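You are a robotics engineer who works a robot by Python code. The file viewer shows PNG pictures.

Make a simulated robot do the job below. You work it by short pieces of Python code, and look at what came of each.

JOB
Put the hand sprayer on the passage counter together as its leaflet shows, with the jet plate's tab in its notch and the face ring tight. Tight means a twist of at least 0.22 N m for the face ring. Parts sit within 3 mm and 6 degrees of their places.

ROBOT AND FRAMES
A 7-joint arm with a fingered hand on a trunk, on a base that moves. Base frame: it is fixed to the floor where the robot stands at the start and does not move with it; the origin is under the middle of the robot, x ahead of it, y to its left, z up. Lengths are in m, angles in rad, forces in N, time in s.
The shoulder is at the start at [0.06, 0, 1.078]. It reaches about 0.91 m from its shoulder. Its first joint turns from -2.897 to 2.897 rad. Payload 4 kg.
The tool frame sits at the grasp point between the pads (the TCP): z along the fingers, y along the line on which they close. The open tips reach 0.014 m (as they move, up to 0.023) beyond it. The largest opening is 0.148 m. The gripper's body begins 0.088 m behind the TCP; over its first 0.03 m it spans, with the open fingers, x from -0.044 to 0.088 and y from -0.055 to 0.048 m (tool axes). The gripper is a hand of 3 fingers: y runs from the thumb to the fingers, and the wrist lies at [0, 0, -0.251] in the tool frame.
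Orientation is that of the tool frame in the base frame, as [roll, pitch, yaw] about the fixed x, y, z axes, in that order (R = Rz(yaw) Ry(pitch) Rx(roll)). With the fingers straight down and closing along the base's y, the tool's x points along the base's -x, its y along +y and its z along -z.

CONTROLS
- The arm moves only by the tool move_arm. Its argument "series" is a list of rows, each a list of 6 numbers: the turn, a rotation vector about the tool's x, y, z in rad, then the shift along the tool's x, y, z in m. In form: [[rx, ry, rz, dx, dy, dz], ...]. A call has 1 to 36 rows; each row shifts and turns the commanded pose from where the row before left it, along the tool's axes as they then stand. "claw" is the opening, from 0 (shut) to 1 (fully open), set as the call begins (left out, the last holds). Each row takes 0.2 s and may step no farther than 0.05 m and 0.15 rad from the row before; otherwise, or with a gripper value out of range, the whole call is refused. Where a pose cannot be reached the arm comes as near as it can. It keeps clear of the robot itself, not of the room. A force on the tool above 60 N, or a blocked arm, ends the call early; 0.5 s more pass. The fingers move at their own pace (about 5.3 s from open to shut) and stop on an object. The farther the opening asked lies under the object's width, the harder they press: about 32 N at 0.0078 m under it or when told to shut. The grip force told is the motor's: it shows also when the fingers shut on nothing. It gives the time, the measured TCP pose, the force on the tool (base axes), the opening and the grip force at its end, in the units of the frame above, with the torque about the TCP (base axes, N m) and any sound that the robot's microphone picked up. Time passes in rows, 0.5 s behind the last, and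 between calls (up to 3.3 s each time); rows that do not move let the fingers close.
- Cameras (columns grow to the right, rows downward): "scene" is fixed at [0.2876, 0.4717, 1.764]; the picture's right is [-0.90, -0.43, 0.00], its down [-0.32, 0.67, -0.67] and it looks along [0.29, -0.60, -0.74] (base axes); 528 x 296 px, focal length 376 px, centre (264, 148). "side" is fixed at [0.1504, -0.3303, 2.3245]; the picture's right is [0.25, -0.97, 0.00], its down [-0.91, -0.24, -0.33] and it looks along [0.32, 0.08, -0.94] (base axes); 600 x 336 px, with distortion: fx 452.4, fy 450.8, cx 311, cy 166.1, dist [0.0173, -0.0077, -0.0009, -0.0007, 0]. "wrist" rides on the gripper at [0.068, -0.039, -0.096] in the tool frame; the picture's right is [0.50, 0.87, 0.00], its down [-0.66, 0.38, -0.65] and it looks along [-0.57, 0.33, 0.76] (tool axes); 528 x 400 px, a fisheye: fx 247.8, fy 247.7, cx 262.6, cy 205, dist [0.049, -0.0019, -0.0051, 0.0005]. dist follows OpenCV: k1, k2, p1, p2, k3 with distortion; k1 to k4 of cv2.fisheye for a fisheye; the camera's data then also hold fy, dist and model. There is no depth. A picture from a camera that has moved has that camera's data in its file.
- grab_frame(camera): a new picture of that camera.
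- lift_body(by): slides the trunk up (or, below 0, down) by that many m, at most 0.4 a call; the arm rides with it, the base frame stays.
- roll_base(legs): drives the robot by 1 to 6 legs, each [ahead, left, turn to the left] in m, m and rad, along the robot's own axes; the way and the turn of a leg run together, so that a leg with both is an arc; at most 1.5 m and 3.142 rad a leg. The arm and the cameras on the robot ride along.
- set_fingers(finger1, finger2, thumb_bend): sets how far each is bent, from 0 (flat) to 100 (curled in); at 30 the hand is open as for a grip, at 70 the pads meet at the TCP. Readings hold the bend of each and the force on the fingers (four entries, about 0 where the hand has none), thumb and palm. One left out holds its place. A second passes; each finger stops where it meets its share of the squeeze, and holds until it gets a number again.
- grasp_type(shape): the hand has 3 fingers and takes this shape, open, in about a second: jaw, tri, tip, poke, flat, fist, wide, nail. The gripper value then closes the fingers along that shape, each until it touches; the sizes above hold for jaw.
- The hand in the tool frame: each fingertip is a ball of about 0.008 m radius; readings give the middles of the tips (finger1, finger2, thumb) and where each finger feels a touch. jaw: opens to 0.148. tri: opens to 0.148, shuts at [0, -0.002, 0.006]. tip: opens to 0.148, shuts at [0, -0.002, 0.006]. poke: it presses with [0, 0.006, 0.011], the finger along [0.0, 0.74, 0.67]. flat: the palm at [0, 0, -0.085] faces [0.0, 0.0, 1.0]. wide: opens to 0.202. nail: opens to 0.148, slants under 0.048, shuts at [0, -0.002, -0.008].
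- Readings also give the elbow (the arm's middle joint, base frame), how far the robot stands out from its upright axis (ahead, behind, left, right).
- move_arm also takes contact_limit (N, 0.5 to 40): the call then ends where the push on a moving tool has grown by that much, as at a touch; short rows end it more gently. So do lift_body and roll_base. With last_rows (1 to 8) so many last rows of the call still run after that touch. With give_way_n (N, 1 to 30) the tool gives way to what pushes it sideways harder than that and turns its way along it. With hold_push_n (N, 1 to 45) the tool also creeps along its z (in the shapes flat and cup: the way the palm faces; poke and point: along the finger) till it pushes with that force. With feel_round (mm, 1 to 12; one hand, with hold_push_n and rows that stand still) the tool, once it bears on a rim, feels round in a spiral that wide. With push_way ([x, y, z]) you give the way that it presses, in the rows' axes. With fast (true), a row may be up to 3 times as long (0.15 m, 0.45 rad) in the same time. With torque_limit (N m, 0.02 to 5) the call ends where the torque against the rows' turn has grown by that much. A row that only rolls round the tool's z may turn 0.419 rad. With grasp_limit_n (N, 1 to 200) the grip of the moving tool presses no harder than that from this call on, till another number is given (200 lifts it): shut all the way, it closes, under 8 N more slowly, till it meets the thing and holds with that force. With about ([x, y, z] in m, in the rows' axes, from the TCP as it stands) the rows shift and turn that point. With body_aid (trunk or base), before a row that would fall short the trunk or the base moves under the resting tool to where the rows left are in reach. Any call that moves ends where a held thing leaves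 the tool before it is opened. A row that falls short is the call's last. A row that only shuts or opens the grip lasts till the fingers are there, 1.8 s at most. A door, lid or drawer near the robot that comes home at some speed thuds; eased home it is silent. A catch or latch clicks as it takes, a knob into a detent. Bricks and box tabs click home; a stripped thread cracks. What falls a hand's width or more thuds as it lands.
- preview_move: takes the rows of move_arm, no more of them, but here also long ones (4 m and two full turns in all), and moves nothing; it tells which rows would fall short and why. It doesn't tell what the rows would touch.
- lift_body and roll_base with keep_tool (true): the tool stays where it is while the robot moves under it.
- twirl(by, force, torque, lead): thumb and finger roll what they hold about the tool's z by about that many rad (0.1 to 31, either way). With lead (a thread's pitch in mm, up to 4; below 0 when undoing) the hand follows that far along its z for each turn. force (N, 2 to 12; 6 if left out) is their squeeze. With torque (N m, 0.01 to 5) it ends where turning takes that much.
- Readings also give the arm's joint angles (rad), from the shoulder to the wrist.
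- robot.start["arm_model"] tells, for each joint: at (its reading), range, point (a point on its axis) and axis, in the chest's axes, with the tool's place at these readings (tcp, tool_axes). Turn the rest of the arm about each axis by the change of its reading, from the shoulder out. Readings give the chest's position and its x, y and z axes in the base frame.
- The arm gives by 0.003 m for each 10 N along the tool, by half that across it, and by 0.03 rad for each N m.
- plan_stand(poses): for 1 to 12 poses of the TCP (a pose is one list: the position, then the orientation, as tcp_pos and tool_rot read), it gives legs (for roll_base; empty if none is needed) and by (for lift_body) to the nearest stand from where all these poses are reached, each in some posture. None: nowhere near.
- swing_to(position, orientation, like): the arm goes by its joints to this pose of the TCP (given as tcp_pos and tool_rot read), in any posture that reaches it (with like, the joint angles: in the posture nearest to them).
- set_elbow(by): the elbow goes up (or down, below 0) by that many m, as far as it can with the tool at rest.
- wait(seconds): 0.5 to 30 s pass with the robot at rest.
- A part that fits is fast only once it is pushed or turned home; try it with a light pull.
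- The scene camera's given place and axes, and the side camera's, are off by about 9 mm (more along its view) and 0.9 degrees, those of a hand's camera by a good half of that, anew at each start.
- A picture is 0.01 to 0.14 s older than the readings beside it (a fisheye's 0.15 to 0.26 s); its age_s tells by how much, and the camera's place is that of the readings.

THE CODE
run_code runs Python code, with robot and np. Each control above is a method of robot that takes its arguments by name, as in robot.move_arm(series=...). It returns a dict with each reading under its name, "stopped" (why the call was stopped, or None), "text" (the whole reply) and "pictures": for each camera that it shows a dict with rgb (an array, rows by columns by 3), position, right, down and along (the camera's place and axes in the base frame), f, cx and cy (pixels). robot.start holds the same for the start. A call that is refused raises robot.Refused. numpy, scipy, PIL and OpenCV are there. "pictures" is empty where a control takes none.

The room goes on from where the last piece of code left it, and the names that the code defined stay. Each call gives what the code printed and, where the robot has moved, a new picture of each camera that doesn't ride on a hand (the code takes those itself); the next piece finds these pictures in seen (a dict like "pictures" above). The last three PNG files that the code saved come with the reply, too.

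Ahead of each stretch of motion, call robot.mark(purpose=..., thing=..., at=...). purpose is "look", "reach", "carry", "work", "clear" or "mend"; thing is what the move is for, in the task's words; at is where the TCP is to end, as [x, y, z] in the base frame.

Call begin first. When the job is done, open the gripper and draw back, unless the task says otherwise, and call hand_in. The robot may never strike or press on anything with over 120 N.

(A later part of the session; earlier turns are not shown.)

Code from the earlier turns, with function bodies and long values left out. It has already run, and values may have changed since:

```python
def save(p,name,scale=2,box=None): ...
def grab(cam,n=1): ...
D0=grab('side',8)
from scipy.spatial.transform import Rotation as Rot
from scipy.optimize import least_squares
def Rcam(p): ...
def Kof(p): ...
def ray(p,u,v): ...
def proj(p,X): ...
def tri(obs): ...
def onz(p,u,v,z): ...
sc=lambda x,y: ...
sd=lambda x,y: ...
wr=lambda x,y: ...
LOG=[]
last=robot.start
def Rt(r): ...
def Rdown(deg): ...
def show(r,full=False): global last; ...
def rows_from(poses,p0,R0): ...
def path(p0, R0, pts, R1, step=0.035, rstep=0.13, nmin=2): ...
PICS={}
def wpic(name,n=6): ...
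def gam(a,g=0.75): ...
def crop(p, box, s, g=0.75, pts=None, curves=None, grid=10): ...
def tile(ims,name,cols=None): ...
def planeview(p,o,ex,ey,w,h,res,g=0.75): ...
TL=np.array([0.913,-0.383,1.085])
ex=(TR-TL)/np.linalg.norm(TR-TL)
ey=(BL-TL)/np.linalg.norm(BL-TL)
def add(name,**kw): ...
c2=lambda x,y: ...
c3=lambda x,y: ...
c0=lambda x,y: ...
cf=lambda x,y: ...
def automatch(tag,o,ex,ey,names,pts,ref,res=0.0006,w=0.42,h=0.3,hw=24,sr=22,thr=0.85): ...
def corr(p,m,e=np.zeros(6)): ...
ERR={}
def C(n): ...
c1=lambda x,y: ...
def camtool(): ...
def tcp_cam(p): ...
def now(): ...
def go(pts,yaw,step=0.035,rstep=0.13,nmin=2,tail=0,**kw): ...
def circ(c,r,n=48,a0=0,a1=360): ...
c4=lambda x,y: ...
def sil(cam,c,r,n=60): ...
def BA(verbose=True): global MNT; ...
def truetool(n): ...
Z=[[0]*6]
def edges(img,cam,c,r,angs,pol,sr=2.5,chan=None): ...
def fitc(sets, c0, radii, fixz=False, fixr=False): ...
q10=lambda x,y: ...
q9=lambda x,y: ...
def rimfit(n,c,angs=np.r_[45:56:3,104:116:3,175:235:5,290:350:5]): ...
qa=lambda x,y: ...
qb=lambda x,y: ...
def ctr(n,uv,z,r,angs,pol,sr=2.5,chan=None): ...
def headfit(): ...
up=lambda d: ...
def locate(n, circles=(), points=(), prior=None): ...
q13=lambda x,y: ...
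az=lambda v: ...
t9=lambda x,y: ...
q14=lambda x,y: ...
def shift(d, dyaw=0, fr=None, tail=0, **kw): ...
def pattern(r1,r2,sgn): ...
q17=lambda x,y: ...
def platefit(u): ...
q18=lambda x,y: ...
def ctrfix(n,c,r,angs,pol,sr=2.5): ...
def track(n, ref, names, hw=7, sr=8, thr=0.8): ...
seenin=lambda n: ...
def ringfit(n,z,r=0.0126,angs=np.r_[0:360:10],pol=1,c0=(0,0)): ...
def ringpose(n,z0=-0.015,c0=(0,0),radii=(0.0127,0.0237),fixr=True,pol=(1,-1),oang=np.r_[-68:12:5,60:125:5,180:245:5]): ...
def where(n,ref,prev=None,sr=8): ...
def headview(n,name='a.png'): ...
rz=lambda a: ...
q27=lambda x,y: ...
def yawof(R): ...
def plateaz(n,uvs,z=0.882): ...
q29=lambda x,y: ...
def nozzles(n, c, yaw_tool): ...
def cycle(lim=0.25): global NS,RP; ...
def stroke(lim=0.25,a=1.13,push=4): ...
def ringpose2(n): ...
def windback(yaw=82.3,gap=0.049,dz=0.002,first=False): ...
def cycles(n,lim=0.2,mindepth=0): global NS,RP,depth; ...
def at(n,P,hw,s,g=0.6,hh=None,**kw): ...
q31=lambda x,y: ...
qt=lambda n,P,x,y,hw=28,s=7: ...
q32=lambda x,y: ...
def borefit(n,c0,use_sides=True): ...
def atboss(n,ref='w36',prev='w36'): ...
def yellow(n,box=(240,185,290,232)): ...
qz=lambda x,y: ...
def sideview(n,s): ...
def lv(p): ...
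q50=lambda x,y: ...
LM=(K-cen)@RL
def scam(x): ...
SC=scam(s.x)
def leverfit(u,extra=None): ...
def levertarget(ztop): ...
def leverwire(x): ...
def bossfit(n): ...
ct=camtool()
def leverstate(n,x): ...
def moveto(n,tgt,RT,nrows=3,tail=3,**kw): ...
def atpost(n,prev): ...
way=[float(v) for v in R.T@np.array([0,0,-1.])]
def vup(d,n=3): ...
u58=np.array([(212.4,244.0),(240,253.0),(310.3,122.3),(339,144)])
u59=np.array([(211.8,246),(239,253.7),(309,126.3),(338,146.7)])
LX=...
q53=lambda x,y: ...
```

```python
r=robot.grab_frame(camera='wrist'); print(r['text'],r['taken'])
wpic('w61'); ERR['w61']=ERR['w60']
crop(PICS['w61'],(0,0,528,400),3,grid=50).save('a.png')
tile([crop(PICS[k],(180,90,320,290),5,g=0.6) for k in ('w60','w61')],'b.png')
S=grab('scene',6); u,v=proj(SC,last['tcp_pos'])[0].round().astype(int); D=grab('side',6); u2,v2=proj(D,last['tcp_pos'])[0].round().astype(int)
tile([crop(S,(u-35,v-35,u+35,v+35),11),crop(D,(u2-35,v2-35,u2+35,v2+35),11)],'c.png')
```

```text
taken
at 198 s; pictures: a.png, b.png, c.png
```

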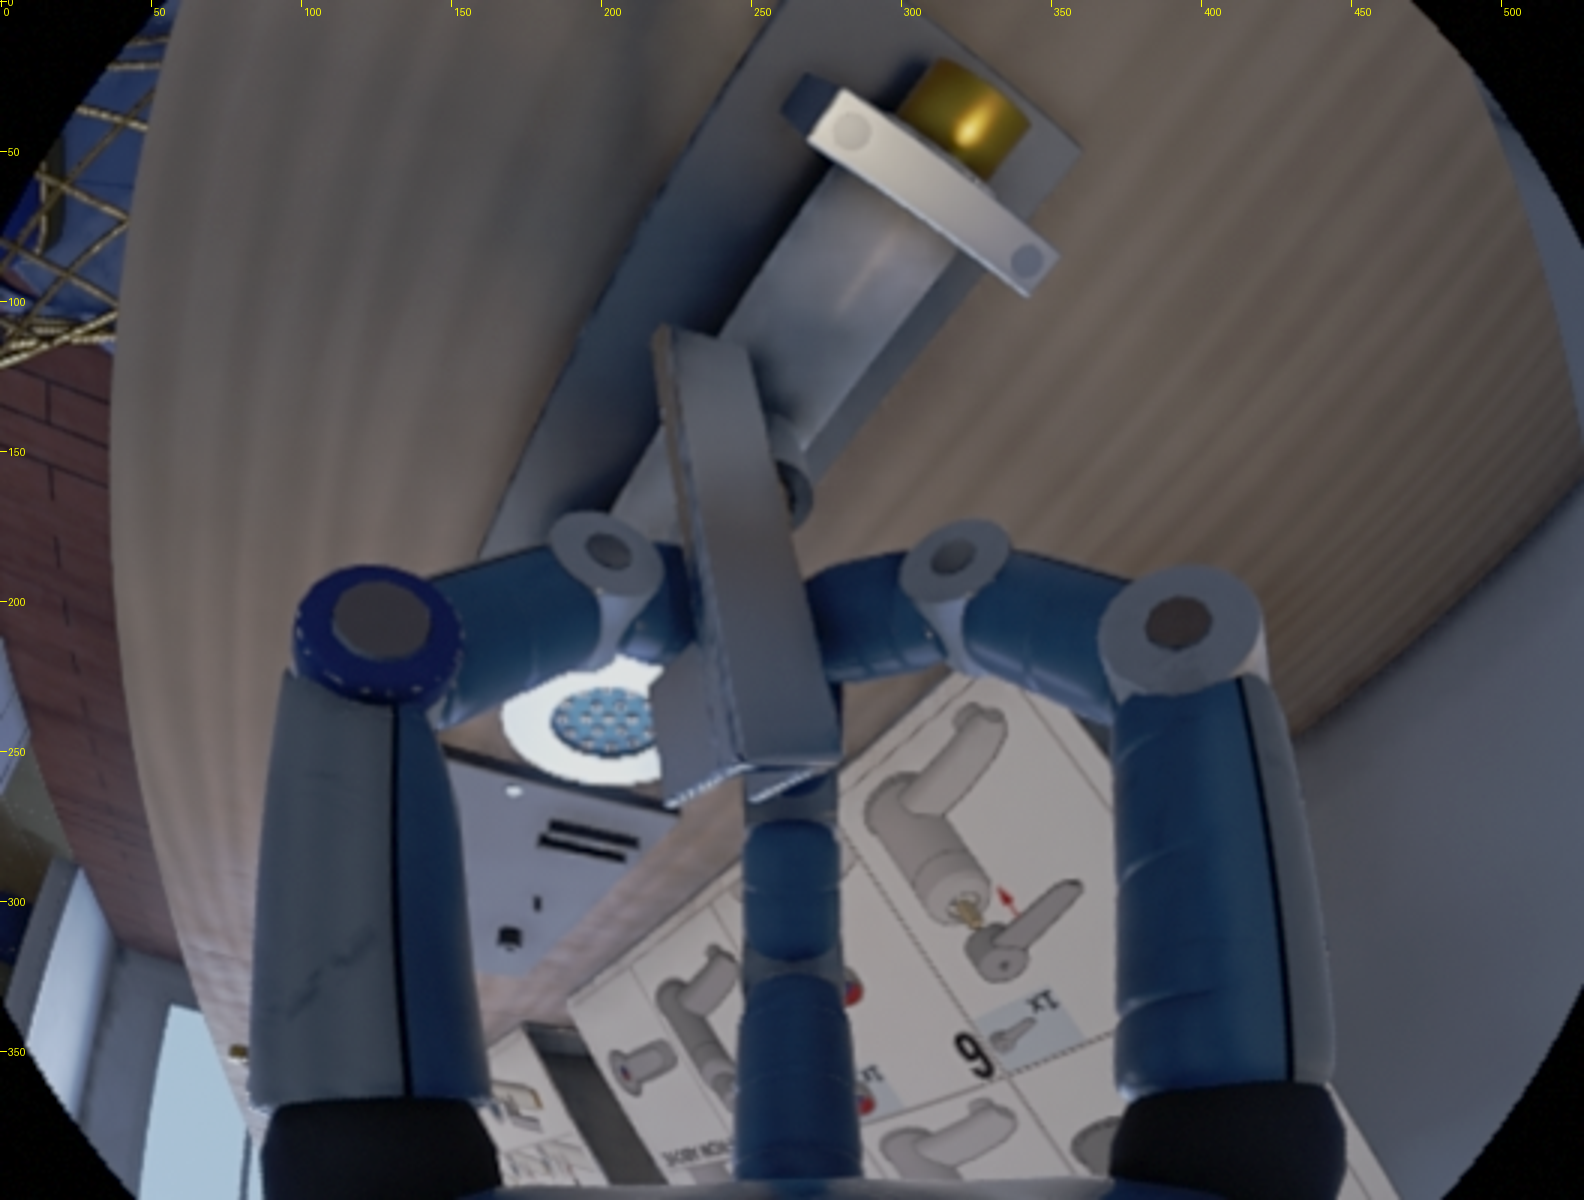

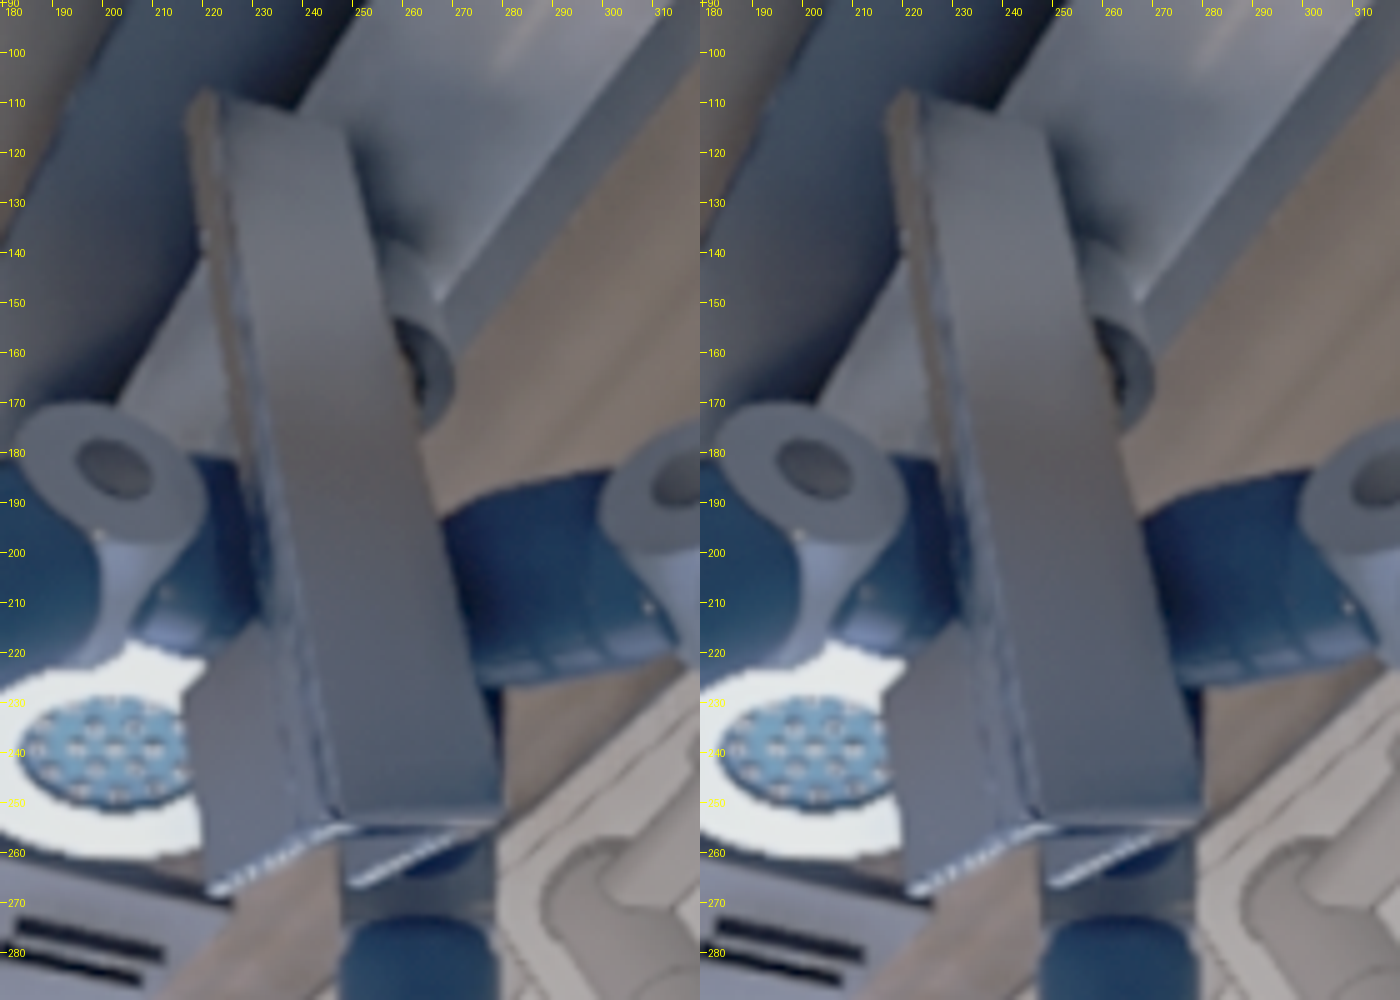

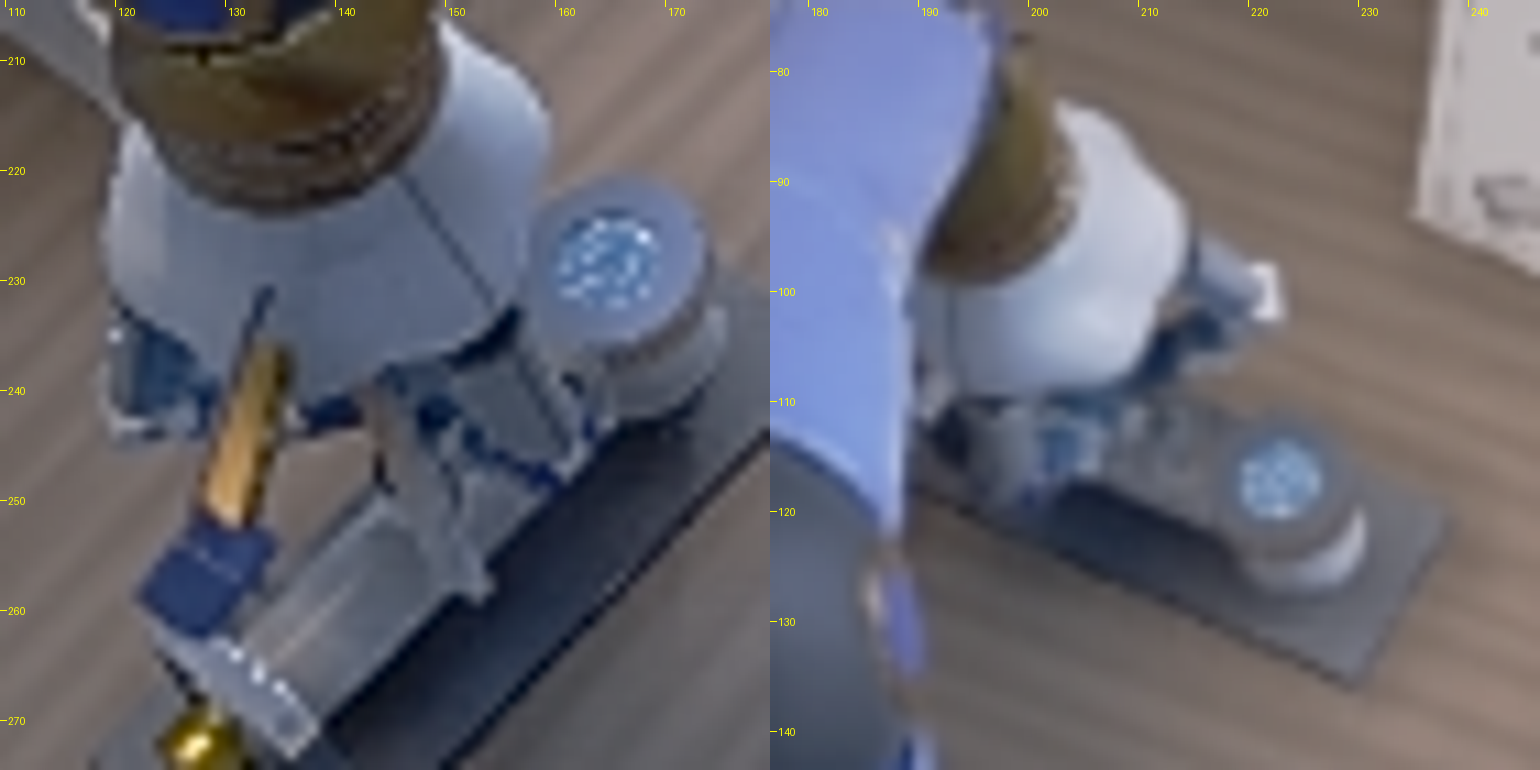

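```python
LM0=LM.copy()
def model(w=0.008,L=0.0368,h=0.0195,cl=0.019,t=0.003):
    return np.array([[-L,-w,0],[-L,w,0],[L,-w,0],[L,w,0],[-L,-w-0.0003,h],[-L,w-t,h],[-L+cl,-w-0.0003,h]])
u61=np.array([(247,253.5),(280,253),(223.5,108.5),(248.3,114.7),(220.7,268.3),(249,266.7),(216,228.5)])
best=None
for r0 in ([0.6,-0.5,-0.8],[0.3,0,-0.7],[0.9,-0.8,-0.8]):
    s=least_squares(lambda x:np.r_[(proj(ct,Rot.from_rotvec(x[3:6]).apply(model(h=x[6],cl=x[7]))+x[:3])-u61).ravel(),(x[6:]-0.0195)/0.001],np.r_[0.01,-0.01,-0.02,r0,0.0195,0.019],x_scale=0.001)
    if best is None or s.cost<best.cost: best=s
x=best.x; print(x,np.sqrt((best.fun**2).mean()),Rot.from_rotvec(x[3:6]).as_euler('xyz',degrees=True))
P=Rot.from_rotvec(x[3:6]).apply(model())+x[:3]; print(P)
p,R=truetool('w61'); print(p); print(p+P@R.T); Rl=R@Rot.from_rotvec(x[3:6]).as_matrix(); print('axes in world',Rl.T)
print('COM in tool',Rot.from_rotvec(x[3:6]).apply([-0.006,0,0.0047])+x[:3])
crop(S,(115,220,175,280),14,pts=proj(SC,p+P@R.T)).save('c.png')
```

```text
[ 0.0143 -0.0162 -0.0038  0.3164 -1.2787 -0.2701  0.0202  0.0181] 0.8333465714288262 [ 55.9074 -62.8836 -54.1199]
[[ 0.0043 -0.01   -0.0396]
 [ 0.0046  0.0048 -0.0336]
 [ 0.0239 -0.0371  0.0259]
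 [ 0.0243 -0.0223  0.0319]
 [-0.0145 -0.0118 -0.0348]
 [-0.0142  0.0005 -0.0297]
 [-0.0094 -0.0188 -0.0178]]
[0.7571 0.1868 0.8972]
[[0.7421 0.1933 0.9349]
 [0.7575 0.1917 0.9311]
 [0.7272 0.2144 0.8659]
 [0.7427 0.2128 0.8621]
 [0.7387 0.1747 0.9299]
 [0.7515 0.1734 0.9268]
 [0.7349 0.1802 0.9121]]
axes in world [[-0.2016  0.2864 -0.9367]
 [ 0.9664 -0.0974 -0.2378]
 [-0.1594 -0.9531 -0.2572]]
COM in tool [ 0.0082 -0.0143 -0.008 ]
at 198 s; pictures: c.png
```

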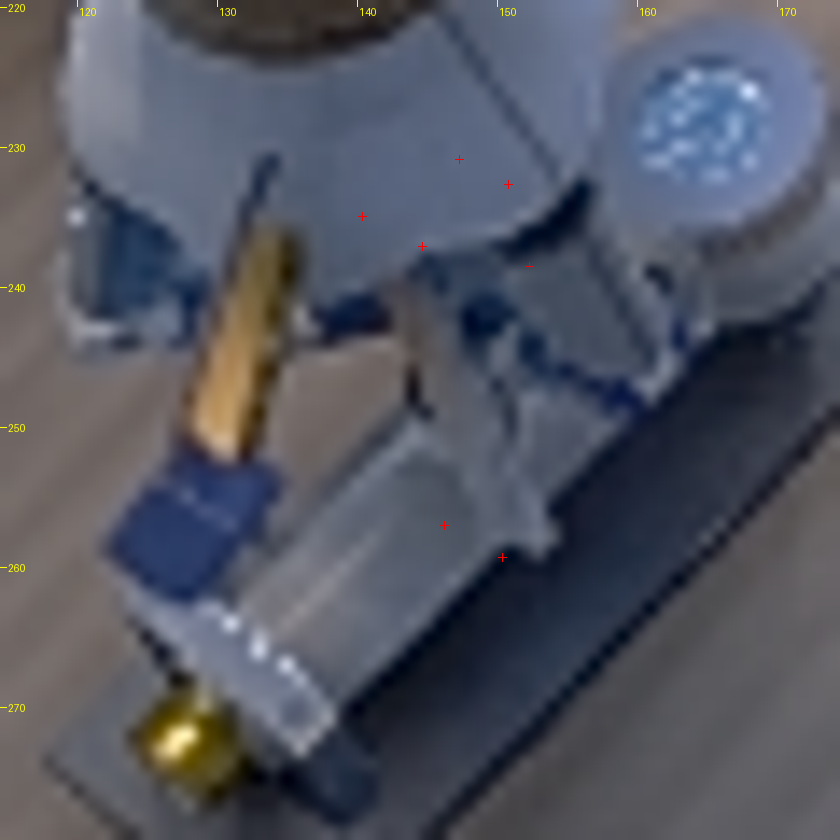

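```python
import inspect
p=wpic('w62',8); ERR['w62']=ERR.get('w61',np.zeros(6))
print(ERR['w62'])
crop(p,(0,0,528,400),3,g=0.65,grid=20).save('a.png')
ps=grab('scene',10); pd=grab('side',10)
u,v=proj(SC,np.array([0.745,0.195,0.89]))[0].round().astype(int); print(u,v)
i1=crop(ps,(u-40,v-40,u+40,v+40),10,g=0.7)
u,v=proj(D0,np.array([0.745,0.195,0.89]))[0].round().astype(int); print(u,v)
i2=crop(pd,(u-40,v-40,u+40,v+40),10,g=0.7)
tile([i1,i2],'b.png')
crop(ps,(0,0,528,296),3,g=0.8,grid=20).save('c.png')
```

```text
[-0.0013 -0.0005 -0.0006 -0.0006 -0.001  -0.0006]
147 246
209 113
at 198 s; pictures: a.png, b.png, c.png
```

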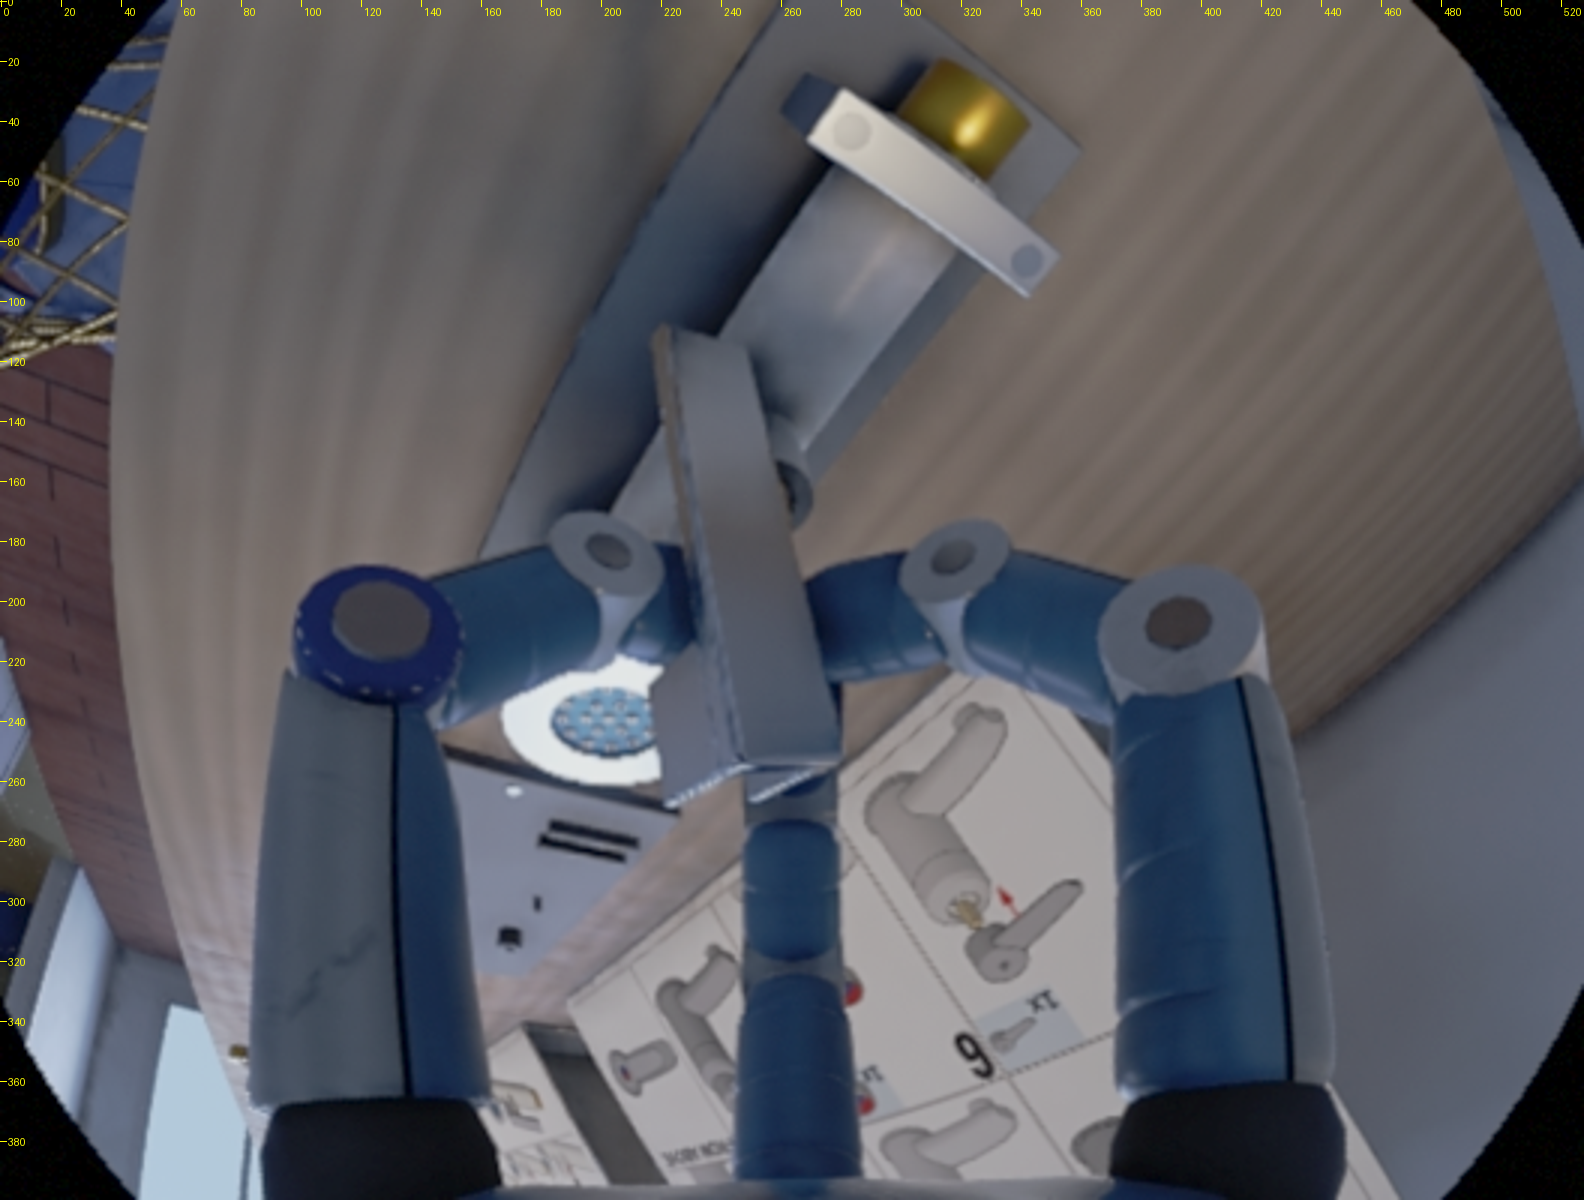

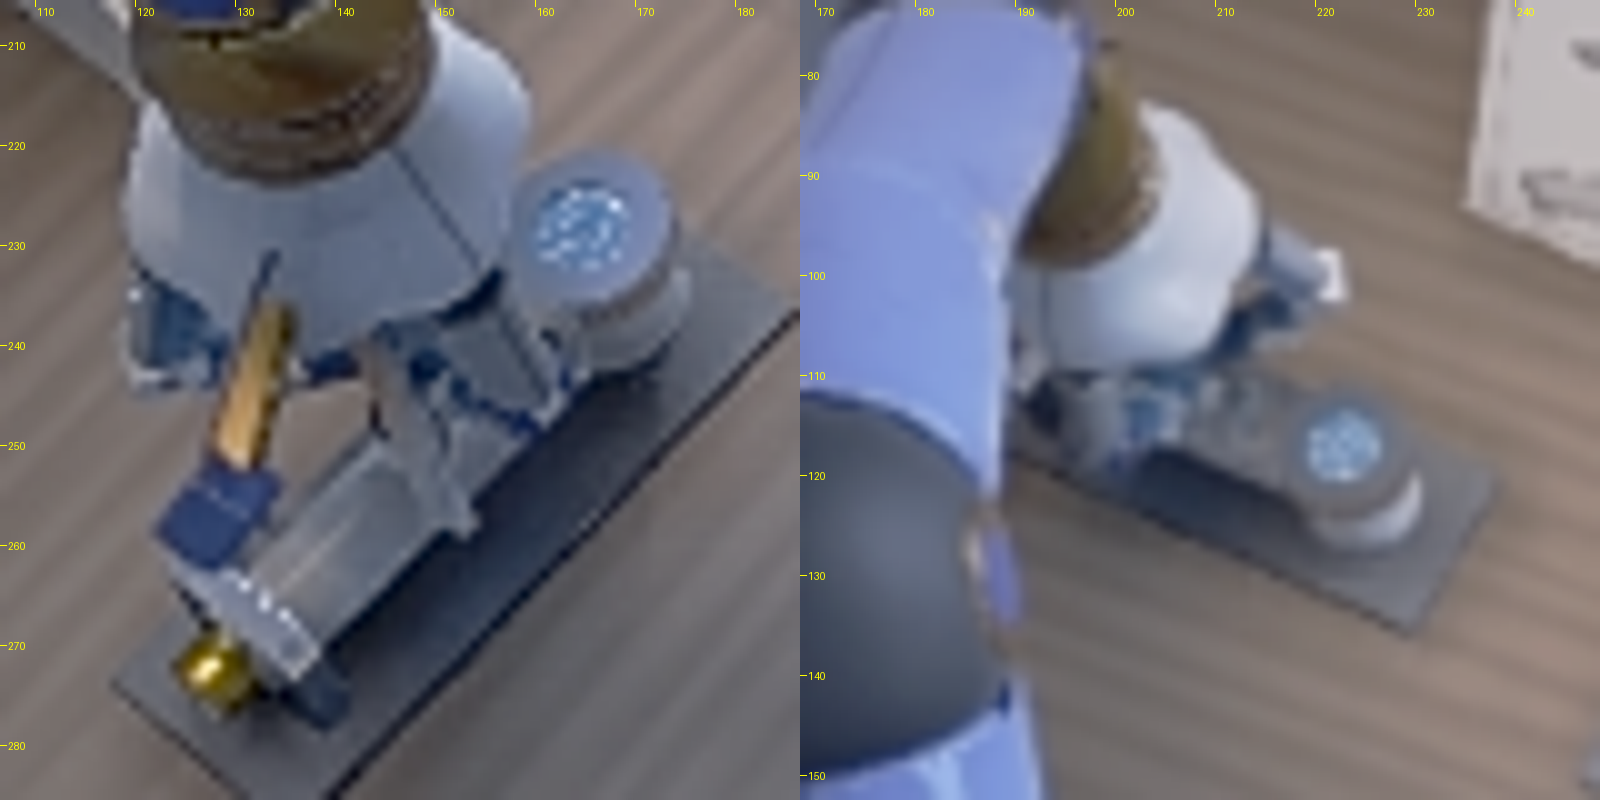

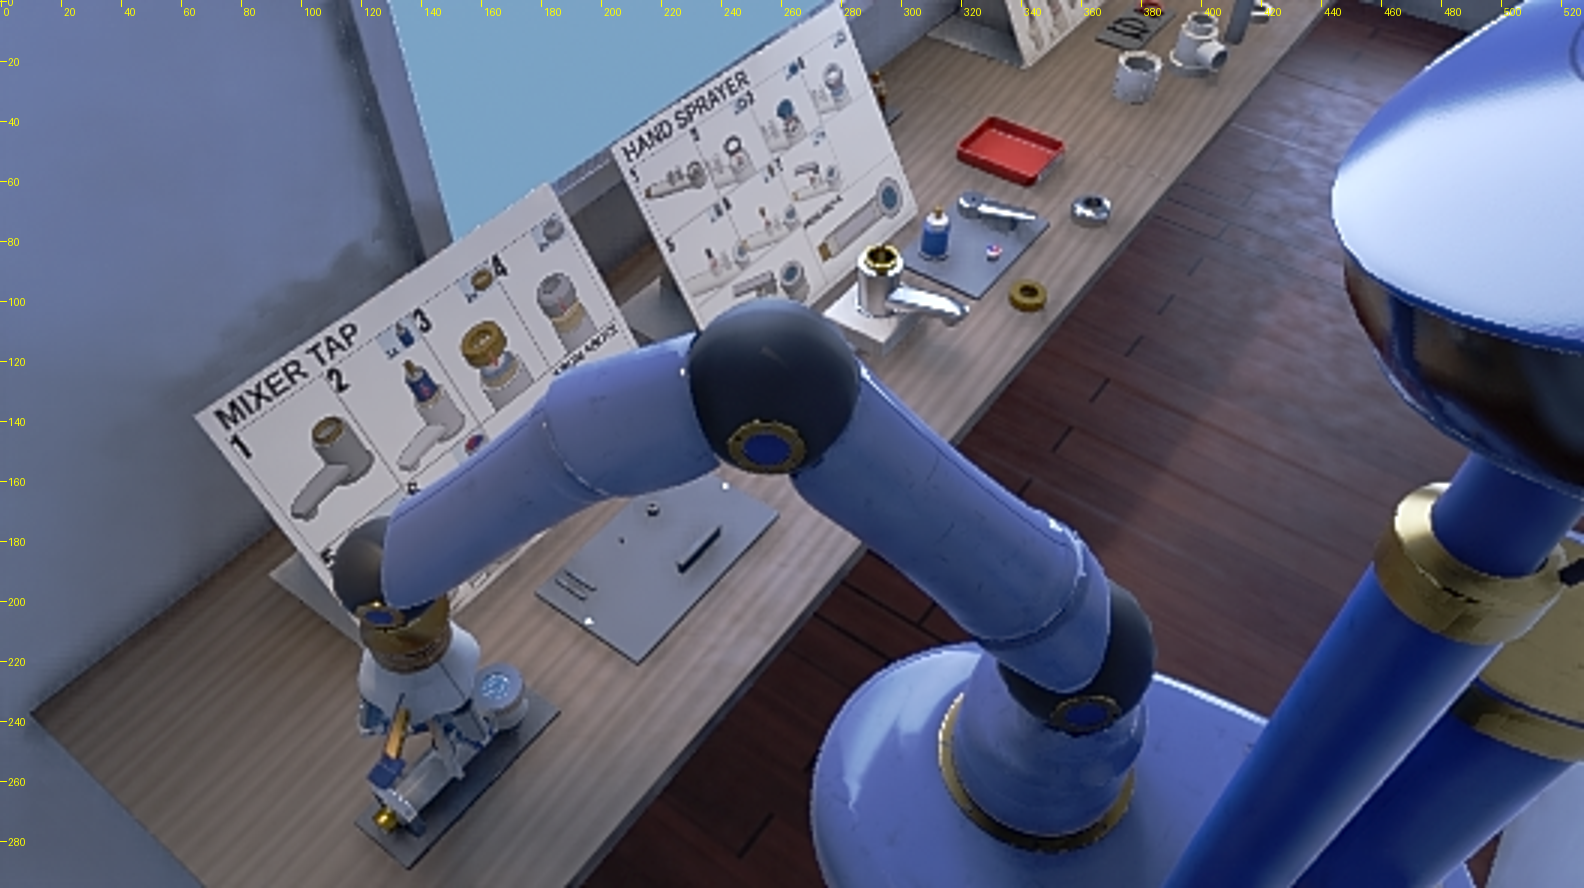

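```python
r=robot.grab_frame(camera='wrist'); print({k:v for k,v in r.items() if k!='pictures'}); print({k:v for k,v in r['pictures']['wrist'].items() if k!='rgb'})
print(np.abs(PICS['w61']['rgb'].astype(float)-PICS['w62']['rgb'])[100:270,210:285].mean())
for l in LOG: print(l['clock'],l['shape'],l['tcp_pos'],l['finger_gap'],l['finger_force'],l['contact_force'],l['stopped'])
print(list(PICS))
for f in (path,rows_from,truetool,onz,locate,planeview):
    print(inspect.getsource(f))
crop(ps,(170,150,270,230),12,g=0.8).save('a.png')
```

```text
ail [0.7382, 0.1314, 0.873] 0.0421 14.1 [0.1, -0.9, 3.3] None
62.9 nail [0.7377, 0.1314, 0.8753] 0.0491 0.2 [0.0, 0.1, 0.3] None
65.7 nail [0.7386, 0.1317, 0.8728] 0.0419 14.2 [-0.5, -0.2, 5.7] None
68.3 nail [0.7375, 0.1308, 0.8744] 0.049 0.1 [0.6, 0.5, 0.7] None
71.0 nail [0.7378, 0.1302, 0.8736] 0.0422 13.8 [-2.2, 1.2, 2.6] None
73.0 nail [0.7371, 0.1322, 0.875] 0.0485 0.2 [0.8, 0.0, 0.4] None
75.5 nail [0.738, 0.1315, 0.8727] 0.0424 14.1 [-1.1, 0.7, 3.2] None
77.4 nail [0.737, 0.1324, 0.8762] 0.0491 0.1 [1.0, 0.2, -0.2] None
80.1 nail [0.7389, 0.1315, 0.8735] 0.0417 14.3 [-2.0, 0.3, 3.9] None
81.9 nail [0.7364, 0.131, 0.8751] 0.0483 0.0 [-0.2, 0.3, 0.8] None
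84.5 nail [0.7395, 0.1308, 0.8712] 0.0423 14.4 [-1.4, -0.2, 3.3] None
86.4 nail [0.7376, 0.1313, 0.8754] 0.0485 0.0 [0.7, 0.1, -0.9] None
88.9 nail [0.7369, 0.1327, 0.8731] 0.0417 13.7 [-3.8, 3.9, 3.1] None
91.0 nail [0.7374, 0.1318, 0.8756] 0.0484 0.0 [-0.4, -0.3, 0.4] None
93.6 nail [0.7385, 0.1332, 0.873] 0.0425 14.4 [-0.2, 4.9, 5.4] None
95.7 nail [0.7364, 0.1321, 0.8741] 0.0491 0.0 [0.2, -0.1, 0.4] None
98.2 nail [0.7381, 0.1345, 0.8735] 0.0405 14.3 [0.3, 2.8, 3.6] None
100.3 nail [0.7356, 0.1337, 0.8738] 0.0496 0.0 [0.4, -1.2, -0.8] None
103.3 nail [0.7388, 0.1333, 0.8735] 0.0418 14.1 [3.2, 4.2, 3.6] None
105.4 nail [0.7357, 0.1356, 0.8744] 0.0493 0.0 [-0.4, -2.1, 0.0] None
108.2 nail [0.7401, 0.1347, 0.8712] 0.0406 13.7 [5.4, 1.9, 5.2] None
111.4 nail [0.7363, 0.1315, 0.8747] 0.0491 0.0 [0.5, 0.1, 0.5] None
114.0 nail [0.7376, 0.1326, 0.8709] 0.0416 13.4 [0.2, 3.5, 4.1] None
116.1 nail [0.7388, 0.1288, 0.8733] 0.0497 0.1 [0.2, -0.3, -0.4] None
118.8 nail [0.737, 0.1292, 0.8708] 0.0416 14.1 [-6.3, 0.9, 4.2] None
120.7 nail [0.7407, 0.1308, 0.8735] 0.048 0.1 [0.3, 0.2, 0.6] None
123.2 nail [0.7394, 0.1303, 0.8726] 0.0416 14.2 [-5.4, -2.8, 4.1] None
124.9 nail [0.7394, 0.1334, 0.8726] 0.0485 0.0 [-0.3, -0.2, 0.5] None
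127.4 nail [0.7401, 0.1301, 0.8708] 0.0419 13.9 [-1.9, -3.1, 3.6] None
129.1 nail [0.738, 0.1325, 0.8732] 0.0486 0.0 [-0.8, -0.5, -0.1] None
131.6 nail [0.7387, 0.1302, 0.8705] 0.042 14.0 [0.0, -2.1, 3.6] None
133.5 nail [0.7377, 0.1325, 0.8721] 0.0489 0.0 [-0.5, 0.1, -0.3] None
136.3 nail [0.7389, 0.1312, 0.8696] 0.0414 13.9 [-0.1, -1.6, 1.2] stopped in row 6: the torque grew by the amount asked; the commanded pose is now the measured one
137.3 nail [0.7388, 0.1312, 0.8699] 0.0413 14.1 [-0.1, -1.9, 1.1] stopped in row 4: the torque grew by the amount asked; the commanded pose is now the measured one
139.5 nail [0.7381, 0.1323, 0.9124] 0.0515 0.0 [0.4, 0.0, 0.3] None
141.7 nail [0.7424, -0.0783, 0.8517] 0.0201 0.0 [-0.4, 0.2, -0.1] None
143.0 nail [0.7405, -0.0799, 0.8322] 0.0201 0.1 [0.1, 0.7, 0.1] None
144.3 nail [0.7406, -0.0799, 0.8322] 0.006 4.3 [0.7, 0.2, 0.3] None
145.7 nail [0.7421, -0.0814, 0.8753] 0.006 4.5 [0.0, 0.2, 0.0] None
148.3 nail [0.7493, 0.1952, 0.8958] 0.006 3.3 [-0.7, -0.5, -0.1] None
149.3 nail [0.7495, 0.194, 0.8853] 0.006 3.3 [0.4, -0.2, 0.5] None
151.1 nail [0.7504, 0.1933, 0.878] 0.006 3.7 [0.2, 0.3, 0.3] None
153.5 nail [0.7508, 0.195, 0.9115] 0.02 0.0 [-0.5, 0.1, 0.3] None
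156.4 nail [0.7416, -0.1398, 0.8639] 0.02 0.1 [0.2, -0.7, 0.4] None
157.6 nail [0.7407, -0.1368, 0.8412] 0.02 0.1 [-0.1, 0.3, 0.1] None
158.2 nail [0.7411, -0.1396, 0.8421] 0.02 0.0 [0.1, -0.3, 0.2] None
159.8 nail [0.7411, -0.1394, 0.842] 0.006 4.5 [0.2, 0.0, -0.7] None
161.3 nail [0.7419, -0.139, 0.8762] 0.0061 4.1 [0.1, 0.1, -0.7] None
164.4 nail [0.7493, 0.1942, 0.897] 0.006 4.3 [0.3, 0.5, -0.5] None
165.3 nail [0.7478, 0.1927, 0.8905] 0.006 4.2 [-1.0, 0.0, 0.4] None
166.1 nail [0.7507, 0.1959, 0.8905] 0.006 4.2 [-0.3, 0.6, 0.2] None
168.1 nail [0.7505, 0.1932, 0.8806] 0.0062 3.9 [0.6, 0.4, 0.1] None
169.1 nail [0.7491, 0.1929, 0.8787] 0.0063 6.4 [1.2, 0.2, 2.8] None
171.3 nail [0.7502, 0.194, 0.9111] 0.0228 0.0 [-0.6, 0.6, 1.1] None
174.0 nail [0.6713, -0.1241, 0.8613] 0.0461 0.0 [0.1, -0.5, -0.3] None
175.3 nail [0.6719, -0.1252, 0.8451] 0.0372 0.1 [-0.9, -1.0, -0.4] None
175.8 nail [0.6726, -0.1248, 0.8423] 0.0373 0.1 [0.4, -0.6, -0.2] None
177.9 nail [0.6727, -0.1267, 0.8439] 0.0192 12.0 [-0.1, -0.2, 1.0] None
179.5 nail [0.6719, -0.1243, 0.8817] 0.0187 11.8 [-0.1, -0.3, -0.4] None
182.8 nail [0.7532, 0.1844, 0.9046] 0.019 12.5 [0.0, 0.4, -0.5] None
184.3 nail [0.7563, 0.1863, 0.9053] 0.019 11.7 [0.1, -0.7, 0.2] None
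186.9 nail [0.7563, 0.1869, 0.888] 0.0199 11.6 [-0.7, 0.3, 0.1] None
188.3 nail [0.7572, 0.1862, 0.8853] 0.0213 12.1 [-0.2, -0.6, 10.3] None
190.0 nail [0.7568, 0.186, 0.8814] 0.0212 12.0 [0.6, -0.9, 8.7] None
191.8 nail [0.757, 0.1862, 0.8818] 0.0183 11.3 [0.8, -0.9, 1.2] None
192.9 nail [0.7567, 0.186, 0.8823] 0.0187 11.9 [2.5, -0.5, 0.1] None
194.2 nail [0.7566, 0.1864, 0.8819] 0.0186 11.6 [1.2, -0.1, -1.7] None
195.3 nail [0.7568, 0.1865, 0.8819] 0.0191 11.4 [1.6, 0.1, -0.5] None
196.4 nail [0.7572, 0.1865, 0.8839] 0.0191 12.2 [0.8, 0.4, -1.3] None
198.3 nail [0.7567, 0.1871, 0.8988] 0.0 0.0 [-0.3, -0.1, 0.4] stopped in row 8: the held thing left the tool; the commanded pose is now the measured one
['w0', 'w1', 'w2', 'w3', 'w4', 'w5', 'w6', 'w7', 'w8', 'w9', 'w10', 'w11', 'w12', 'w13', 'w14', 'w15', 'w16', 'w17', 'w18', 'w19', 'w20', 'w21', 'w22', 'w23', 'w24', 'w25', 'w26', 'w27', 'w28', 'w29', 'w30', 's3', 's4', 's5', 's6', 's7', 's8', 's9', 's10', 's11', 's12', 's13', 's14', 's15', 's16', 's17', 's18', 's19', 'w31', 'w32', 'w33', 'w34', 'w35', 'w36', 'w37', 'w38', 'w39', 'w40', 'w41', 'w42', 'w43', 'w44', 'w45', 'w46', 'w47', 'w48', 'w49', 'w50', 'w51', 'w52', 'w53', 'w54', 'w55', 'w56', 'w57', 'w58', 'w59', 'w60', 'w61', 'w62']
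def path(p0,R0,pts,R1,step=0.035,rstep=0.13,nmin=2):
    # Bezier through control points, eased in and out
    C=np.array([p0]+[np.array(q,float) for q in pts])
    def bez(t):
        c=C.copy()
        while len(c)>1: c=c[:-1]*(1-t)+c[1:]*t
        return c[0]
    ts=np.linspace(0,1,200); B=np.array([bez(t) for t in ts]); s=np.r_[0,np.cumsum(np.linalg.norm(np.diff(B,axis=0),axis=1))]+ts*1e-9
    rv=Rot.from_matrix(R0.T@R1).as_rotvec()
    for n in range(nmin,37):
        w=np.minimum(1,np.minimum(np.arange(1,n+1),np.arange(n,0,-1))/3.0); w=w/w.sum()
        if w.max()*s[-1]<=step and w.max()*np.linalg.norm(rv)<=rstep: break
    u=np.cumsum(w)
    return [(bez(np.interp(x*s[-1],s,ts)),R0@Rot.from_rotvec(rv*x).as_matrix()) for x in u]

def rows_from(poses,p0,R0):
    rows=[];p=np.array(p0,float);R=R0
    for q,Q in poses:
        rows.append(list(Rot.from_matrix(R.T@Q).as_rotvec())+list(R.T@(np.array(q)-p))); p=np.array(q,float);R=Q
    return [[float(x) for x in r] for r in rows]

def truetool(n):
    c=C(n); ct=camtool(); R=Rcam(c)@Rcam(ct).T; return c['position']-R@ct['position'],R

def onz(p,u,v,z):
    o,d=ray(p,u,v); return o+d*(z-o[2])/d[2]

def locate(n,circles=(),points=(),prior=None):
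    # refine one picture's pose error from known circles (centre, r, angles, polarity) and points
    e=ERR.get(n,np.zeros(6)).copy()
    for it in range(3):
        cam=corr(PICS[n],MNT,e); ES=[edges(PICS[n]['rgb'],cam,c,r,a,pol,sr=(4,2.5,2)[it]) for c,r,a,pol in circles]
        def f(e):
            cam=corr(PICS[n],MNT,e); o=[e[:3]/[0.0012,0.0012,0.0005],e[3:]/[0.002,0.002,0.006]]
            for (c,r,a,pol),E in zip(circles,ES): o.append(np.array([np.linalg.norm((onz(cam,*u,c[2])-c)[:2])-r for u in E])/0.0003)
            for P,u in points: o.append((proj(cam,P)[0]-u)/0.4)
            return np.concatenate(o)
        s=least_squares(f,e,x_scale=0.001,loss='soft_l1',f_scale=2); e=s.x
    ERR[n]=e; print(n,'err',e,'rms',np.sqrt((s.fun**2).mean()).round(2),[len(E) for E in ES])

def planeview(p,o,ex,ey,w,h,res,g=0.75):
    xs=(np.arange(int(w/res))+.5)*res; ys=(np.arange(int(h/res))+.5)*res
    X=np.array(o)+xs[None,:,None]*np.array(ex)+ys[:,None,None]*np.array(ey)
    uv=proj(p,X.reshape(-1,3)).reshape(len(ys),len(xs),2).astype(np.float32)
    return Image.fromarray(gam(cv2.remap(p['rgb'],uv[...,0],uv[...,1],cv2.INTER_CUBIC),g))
at 198 s; pictures: a.png
```

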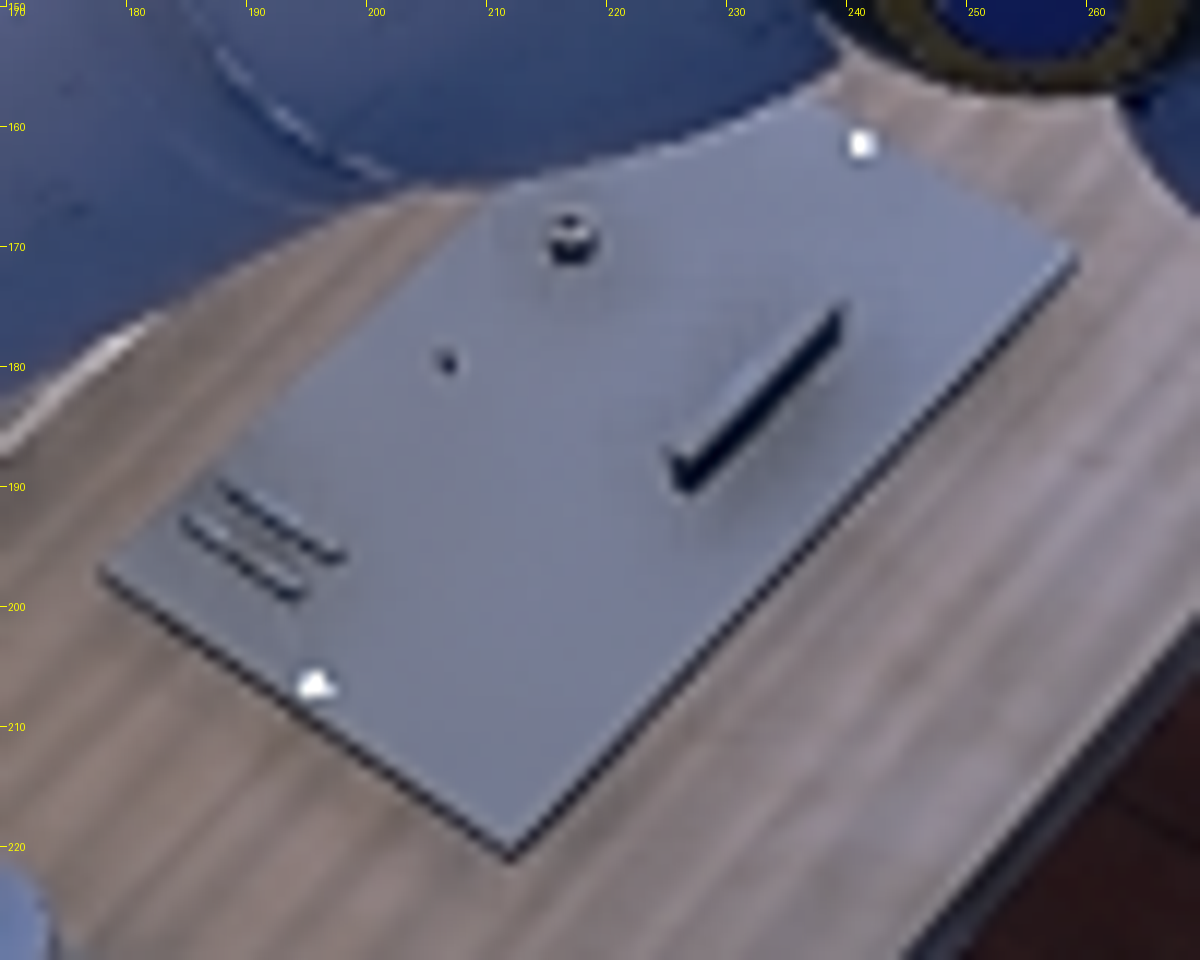

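```python
r=robot.grab_frame(camera='wrist'); print({k:v for k,v in r.items() if k not in('pictures',)}); 
print(np.abs(PICS['w61']['rgb'].astype(float)-PICS['w62']['rgb'])[100:270,210:285].mean())
for nm,u,v,z in (('blk bottom near +Y',226.7,190.7,0.827),('blk bottom near -Y',239.5,178,0.827),('blk top near +Y',226.5,187.5,0.8455),('blk top near -Y',239.5,175,0.8455),('screw',195.8,206.5,0.828),('screw2',241.3,161.5,0.828),('rail',194,199.5,0.828),('rail',198,196,0.828),('pin',206.7,179.5,0.83),('boss',217,169,0.835)):
    print(nm,onz(SC,u,v,z).round(4))
for n in ['w%d'%i for i in range(30,56)]:
    print(n,PICS[n]['r']['tcp_pos'],PICS[n]['r']['finger_gap'],np.round(np.degrees(PICS[n]['r']['tool_rot'][2])))
```

```text
{'stopped': None, 'text': 'taken', 'taken': ''}
0.4366013071895425
blk bottom near +Y [ 0.6749 -0.082   0.827 ]
blk bottom near -Y [ 0.6629 -0.1425  0.827 ]
blk top near +Y [ 0.6735 -0.0811  0.8455]
blk top near -Y [ 0.661  -0.1408  0.8455]
screw [0.7284 0.0089 0.828 ]
screw2 [ 0.6897 -0.2044  0.828 ]
rail [ 0.7469 -0.0099  0.828 ]
rail [ 0.743 -0.026  0.828]
pin [ 0.7515 -0.0901  0.83  ]
boss [ 0.7417 -0.1376  0.835 ]
w30 [0.7382, 0.1314, 0.873] 0.0421 18.0
w31 [0.7381, 0.1323, 0.9124] 0.0515 18.0
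w32 [0.7424, -0.0783, 0.8517] 0.0201 42.0
w33 [0.7405, -0.0799, 0.8322] 0.0201 42.0
w34 [0.7406, -0.0799, 0.8322] 0.006 42.0
w35 [0.7421, -0.0814, 0.8753] 0.006 42.0
w36 [0.7493, 0.1952, 0.8958] 0.006 108.0
w37 [0.7495, 0.194, 0.8853] 0.006 108.0
w38 [0.7504, 0.1933, 0.878] 0.006 108.0
w39 [0.7508, 0.195, 0.9115] 0.02 108.0
w40 [0.7416, -0.1398, 0.8639] 0.02 108.0
w41 [0.7407, -0.1368, 0.8412] 0.02 108.0
w42 [0.7411, -0.1396, 0.8421] 0.02 108.0
w43 [0.7411, -0.1394, 0.842] 0.006 108.0
w44 [0.7419, -0.139, 0.8762] 0.0061 108.0
w45 [0.7493, 0.1942, 0.897] 0.006 108.0
w46 [0.7478, 0.1927, 0.8905] 0.006 108.0
w47 [0.7507, 0.1959, 0.8905] 0.006 108.0
w48 [0.7505, 0.1932, 0.8806] 0.0062 108.0
w49 [0.7502, 0.194, 0.9111] 0.0228 108.0
w50 [0.6713, -0.1241, 0.8613] 0.0461 80.0
w51 [0.6719, -0.1252, 0.8451] 0.0372 80.0
w52 [0.6727, -0.1267, 0.8439] 0.0192 80.0
w53 [0.6719, -0.1243, 0.8817] 0.0187 80.0
w54 [0.7532, 0.1844, 0.9046] 0.019 81.0
w55 [0.7563, 0.1863, 0.9053] 0.019 83.0
at 198 s; pictures: none, as the robot has not moved
```

```python
ims=[crop(PICS[n],(180,60,360,280),4,g=0.65,grid=20) for n in ('w50','w51','w52','w53','w55','w56','w57','w58')]
tile(ims[:4],'a.png',2); tile(ims[4:],'b.png',2)
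tile([crop(PICS['w62'],(170,95,310,285),7,g=0.6)],'c.png')
for n in ('w50','w51','w52','w53','w55','w56','w57','w58','w59','w60'):
    r=PICS[n]['r']; print(n,r['clock'],r['fingertips'],r['bend'],r['finger forces'],{k:v for k,v in r.items() if 'touch' in k})
```

```text
w50 174.0 [[0.0264, 0.0149, -0.0083], [-0.0265, 0.0152, -0.0087], [-0.0005, -0.0292, -0.0086]] [62.0, 62.0, 51.0] [0.0, 0.0, 0.0, 0.0, 0.0, 0.0] {}
w51 175.3 [[0.0233, 0.0134, -0.0079], [-0.0228, 0.0137, -0.0084], [0.0001, -0.0271, -0.0089]] [64.0, 64.0, 53.0] [0.0, 0.0, 0.1, 0.0, 0.0, 0.0] {}
w52 177.9 [[0.0099, 0.0078, -0.0106], [-0.0118, 0.0089, -0.0096], [-0.0003, -0.0203, -0.0075]] [73.0, 73.0, 56.0] [6.2, 6.3, 0.0, 0.0, 12.3, 0.1] {'touch': [[0.0104, 0.0029, -0.01], [-0.0083, 0.0019, -0.004], [0.0006, -0.0151, -0.0094]]}
w53 179.5 [[0.0099, 0.0078, -0.0106], [-0.0107, 0.0087, -0.0098], [0.0, -0.0203, -0.0093]] [73.0, 73.0, 56.0] [7.7, 7.7, 0.0, 0.0, 15.1, 0.0] {'touch': [[0.0115, 0.0017, -0.0079], [-0.0087, 0.0019, -0.0032], [-0.0001, -0.0154, -0.0074]]}
w55 184.3 [[0.0099, 0.008, -0.0087], [-0.0121, 0.0081, -0.0099], [0.0, -0.0203, -0.0093]] [73.0, 72.0, 56.0] [7.5, 7.7, 0.1, 0.1, 15.5, 0.1] {'touch': [[0.0105, 0.003, -0.0068], [-0.0102, 0.0019, -0.0028], [0.0001, -0.0144, -0.0083]]}
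w56 186.9 [[0.01, 0.0084, -0.0099], [-0.0119, 0.0073, -0.01], [0.0, -0.0203, -0.0093]] [73.0, 72.0, 56.0] [9.2, 8.1, 0.0, 0.1, 17.0, 0.0] {'touch': [[0.0101, 0.0031, -0.0079], [-0.0098, 0.001, -0.0042], [-0.0005, -0.016, -0.0081]]}
w57 188.3 [[0.0087, 0.0083, -0.0097], [-0.0117, 0.0083, -0.0118], [0.0003, -0.02, -0.0096]] [73.0, 72.0, 56.0] [10.4, 8.9, 0.1, 0.0, 19.2, 0.1] {'touch': [[0.0098, 0.0029, -0.0089], [-0.01, 0.0013, -0.0051], [0.0002, -0.0151, -0.0097]]}
w58 190.0 [[0.0071, 0.0089, -0.0129], [-0.0099, 0.0077, -0.0126], [0.0003, -0.02, -0.0096]] [74.0, 74.0, 56.0] [7.0, 6.0, 0.0, 0.0, 11.6, 0.0] {'touch': [[0.0078, 0.0041, -0.0134], [-0.0088, 0.0025, -0.0134], [0.0004, -0.0157, -0.0115]]}
w59 196.4 [[0.0079, 0.008, -0.0105], [-0.011, 0.0071, -0.0093], [0.0003, -0.0203, -0.0092]] [74.0, 73.0, 56.0] [7.1, 7.0, 0.0, 0.1, 14.3, 0.0] {'touch': [[0.0095, 0.003, -0.0115], [-0.0111, 0.0019, -0.0112], [-0.0002, -0.0153, -0.0107]]}
w60 198.3 [[0.0054, 0.0027, -0.0075], [-0.007, 0.0034, -0.0071], [-0.0001, -0.0099, -0.0084]] [74.0, 74.0, 63.0] [0.0, 0.0, 0.0, 0.0, 0.1, 0.0] {}
at 198 s; pictures: a.png, b.png, c.png
```

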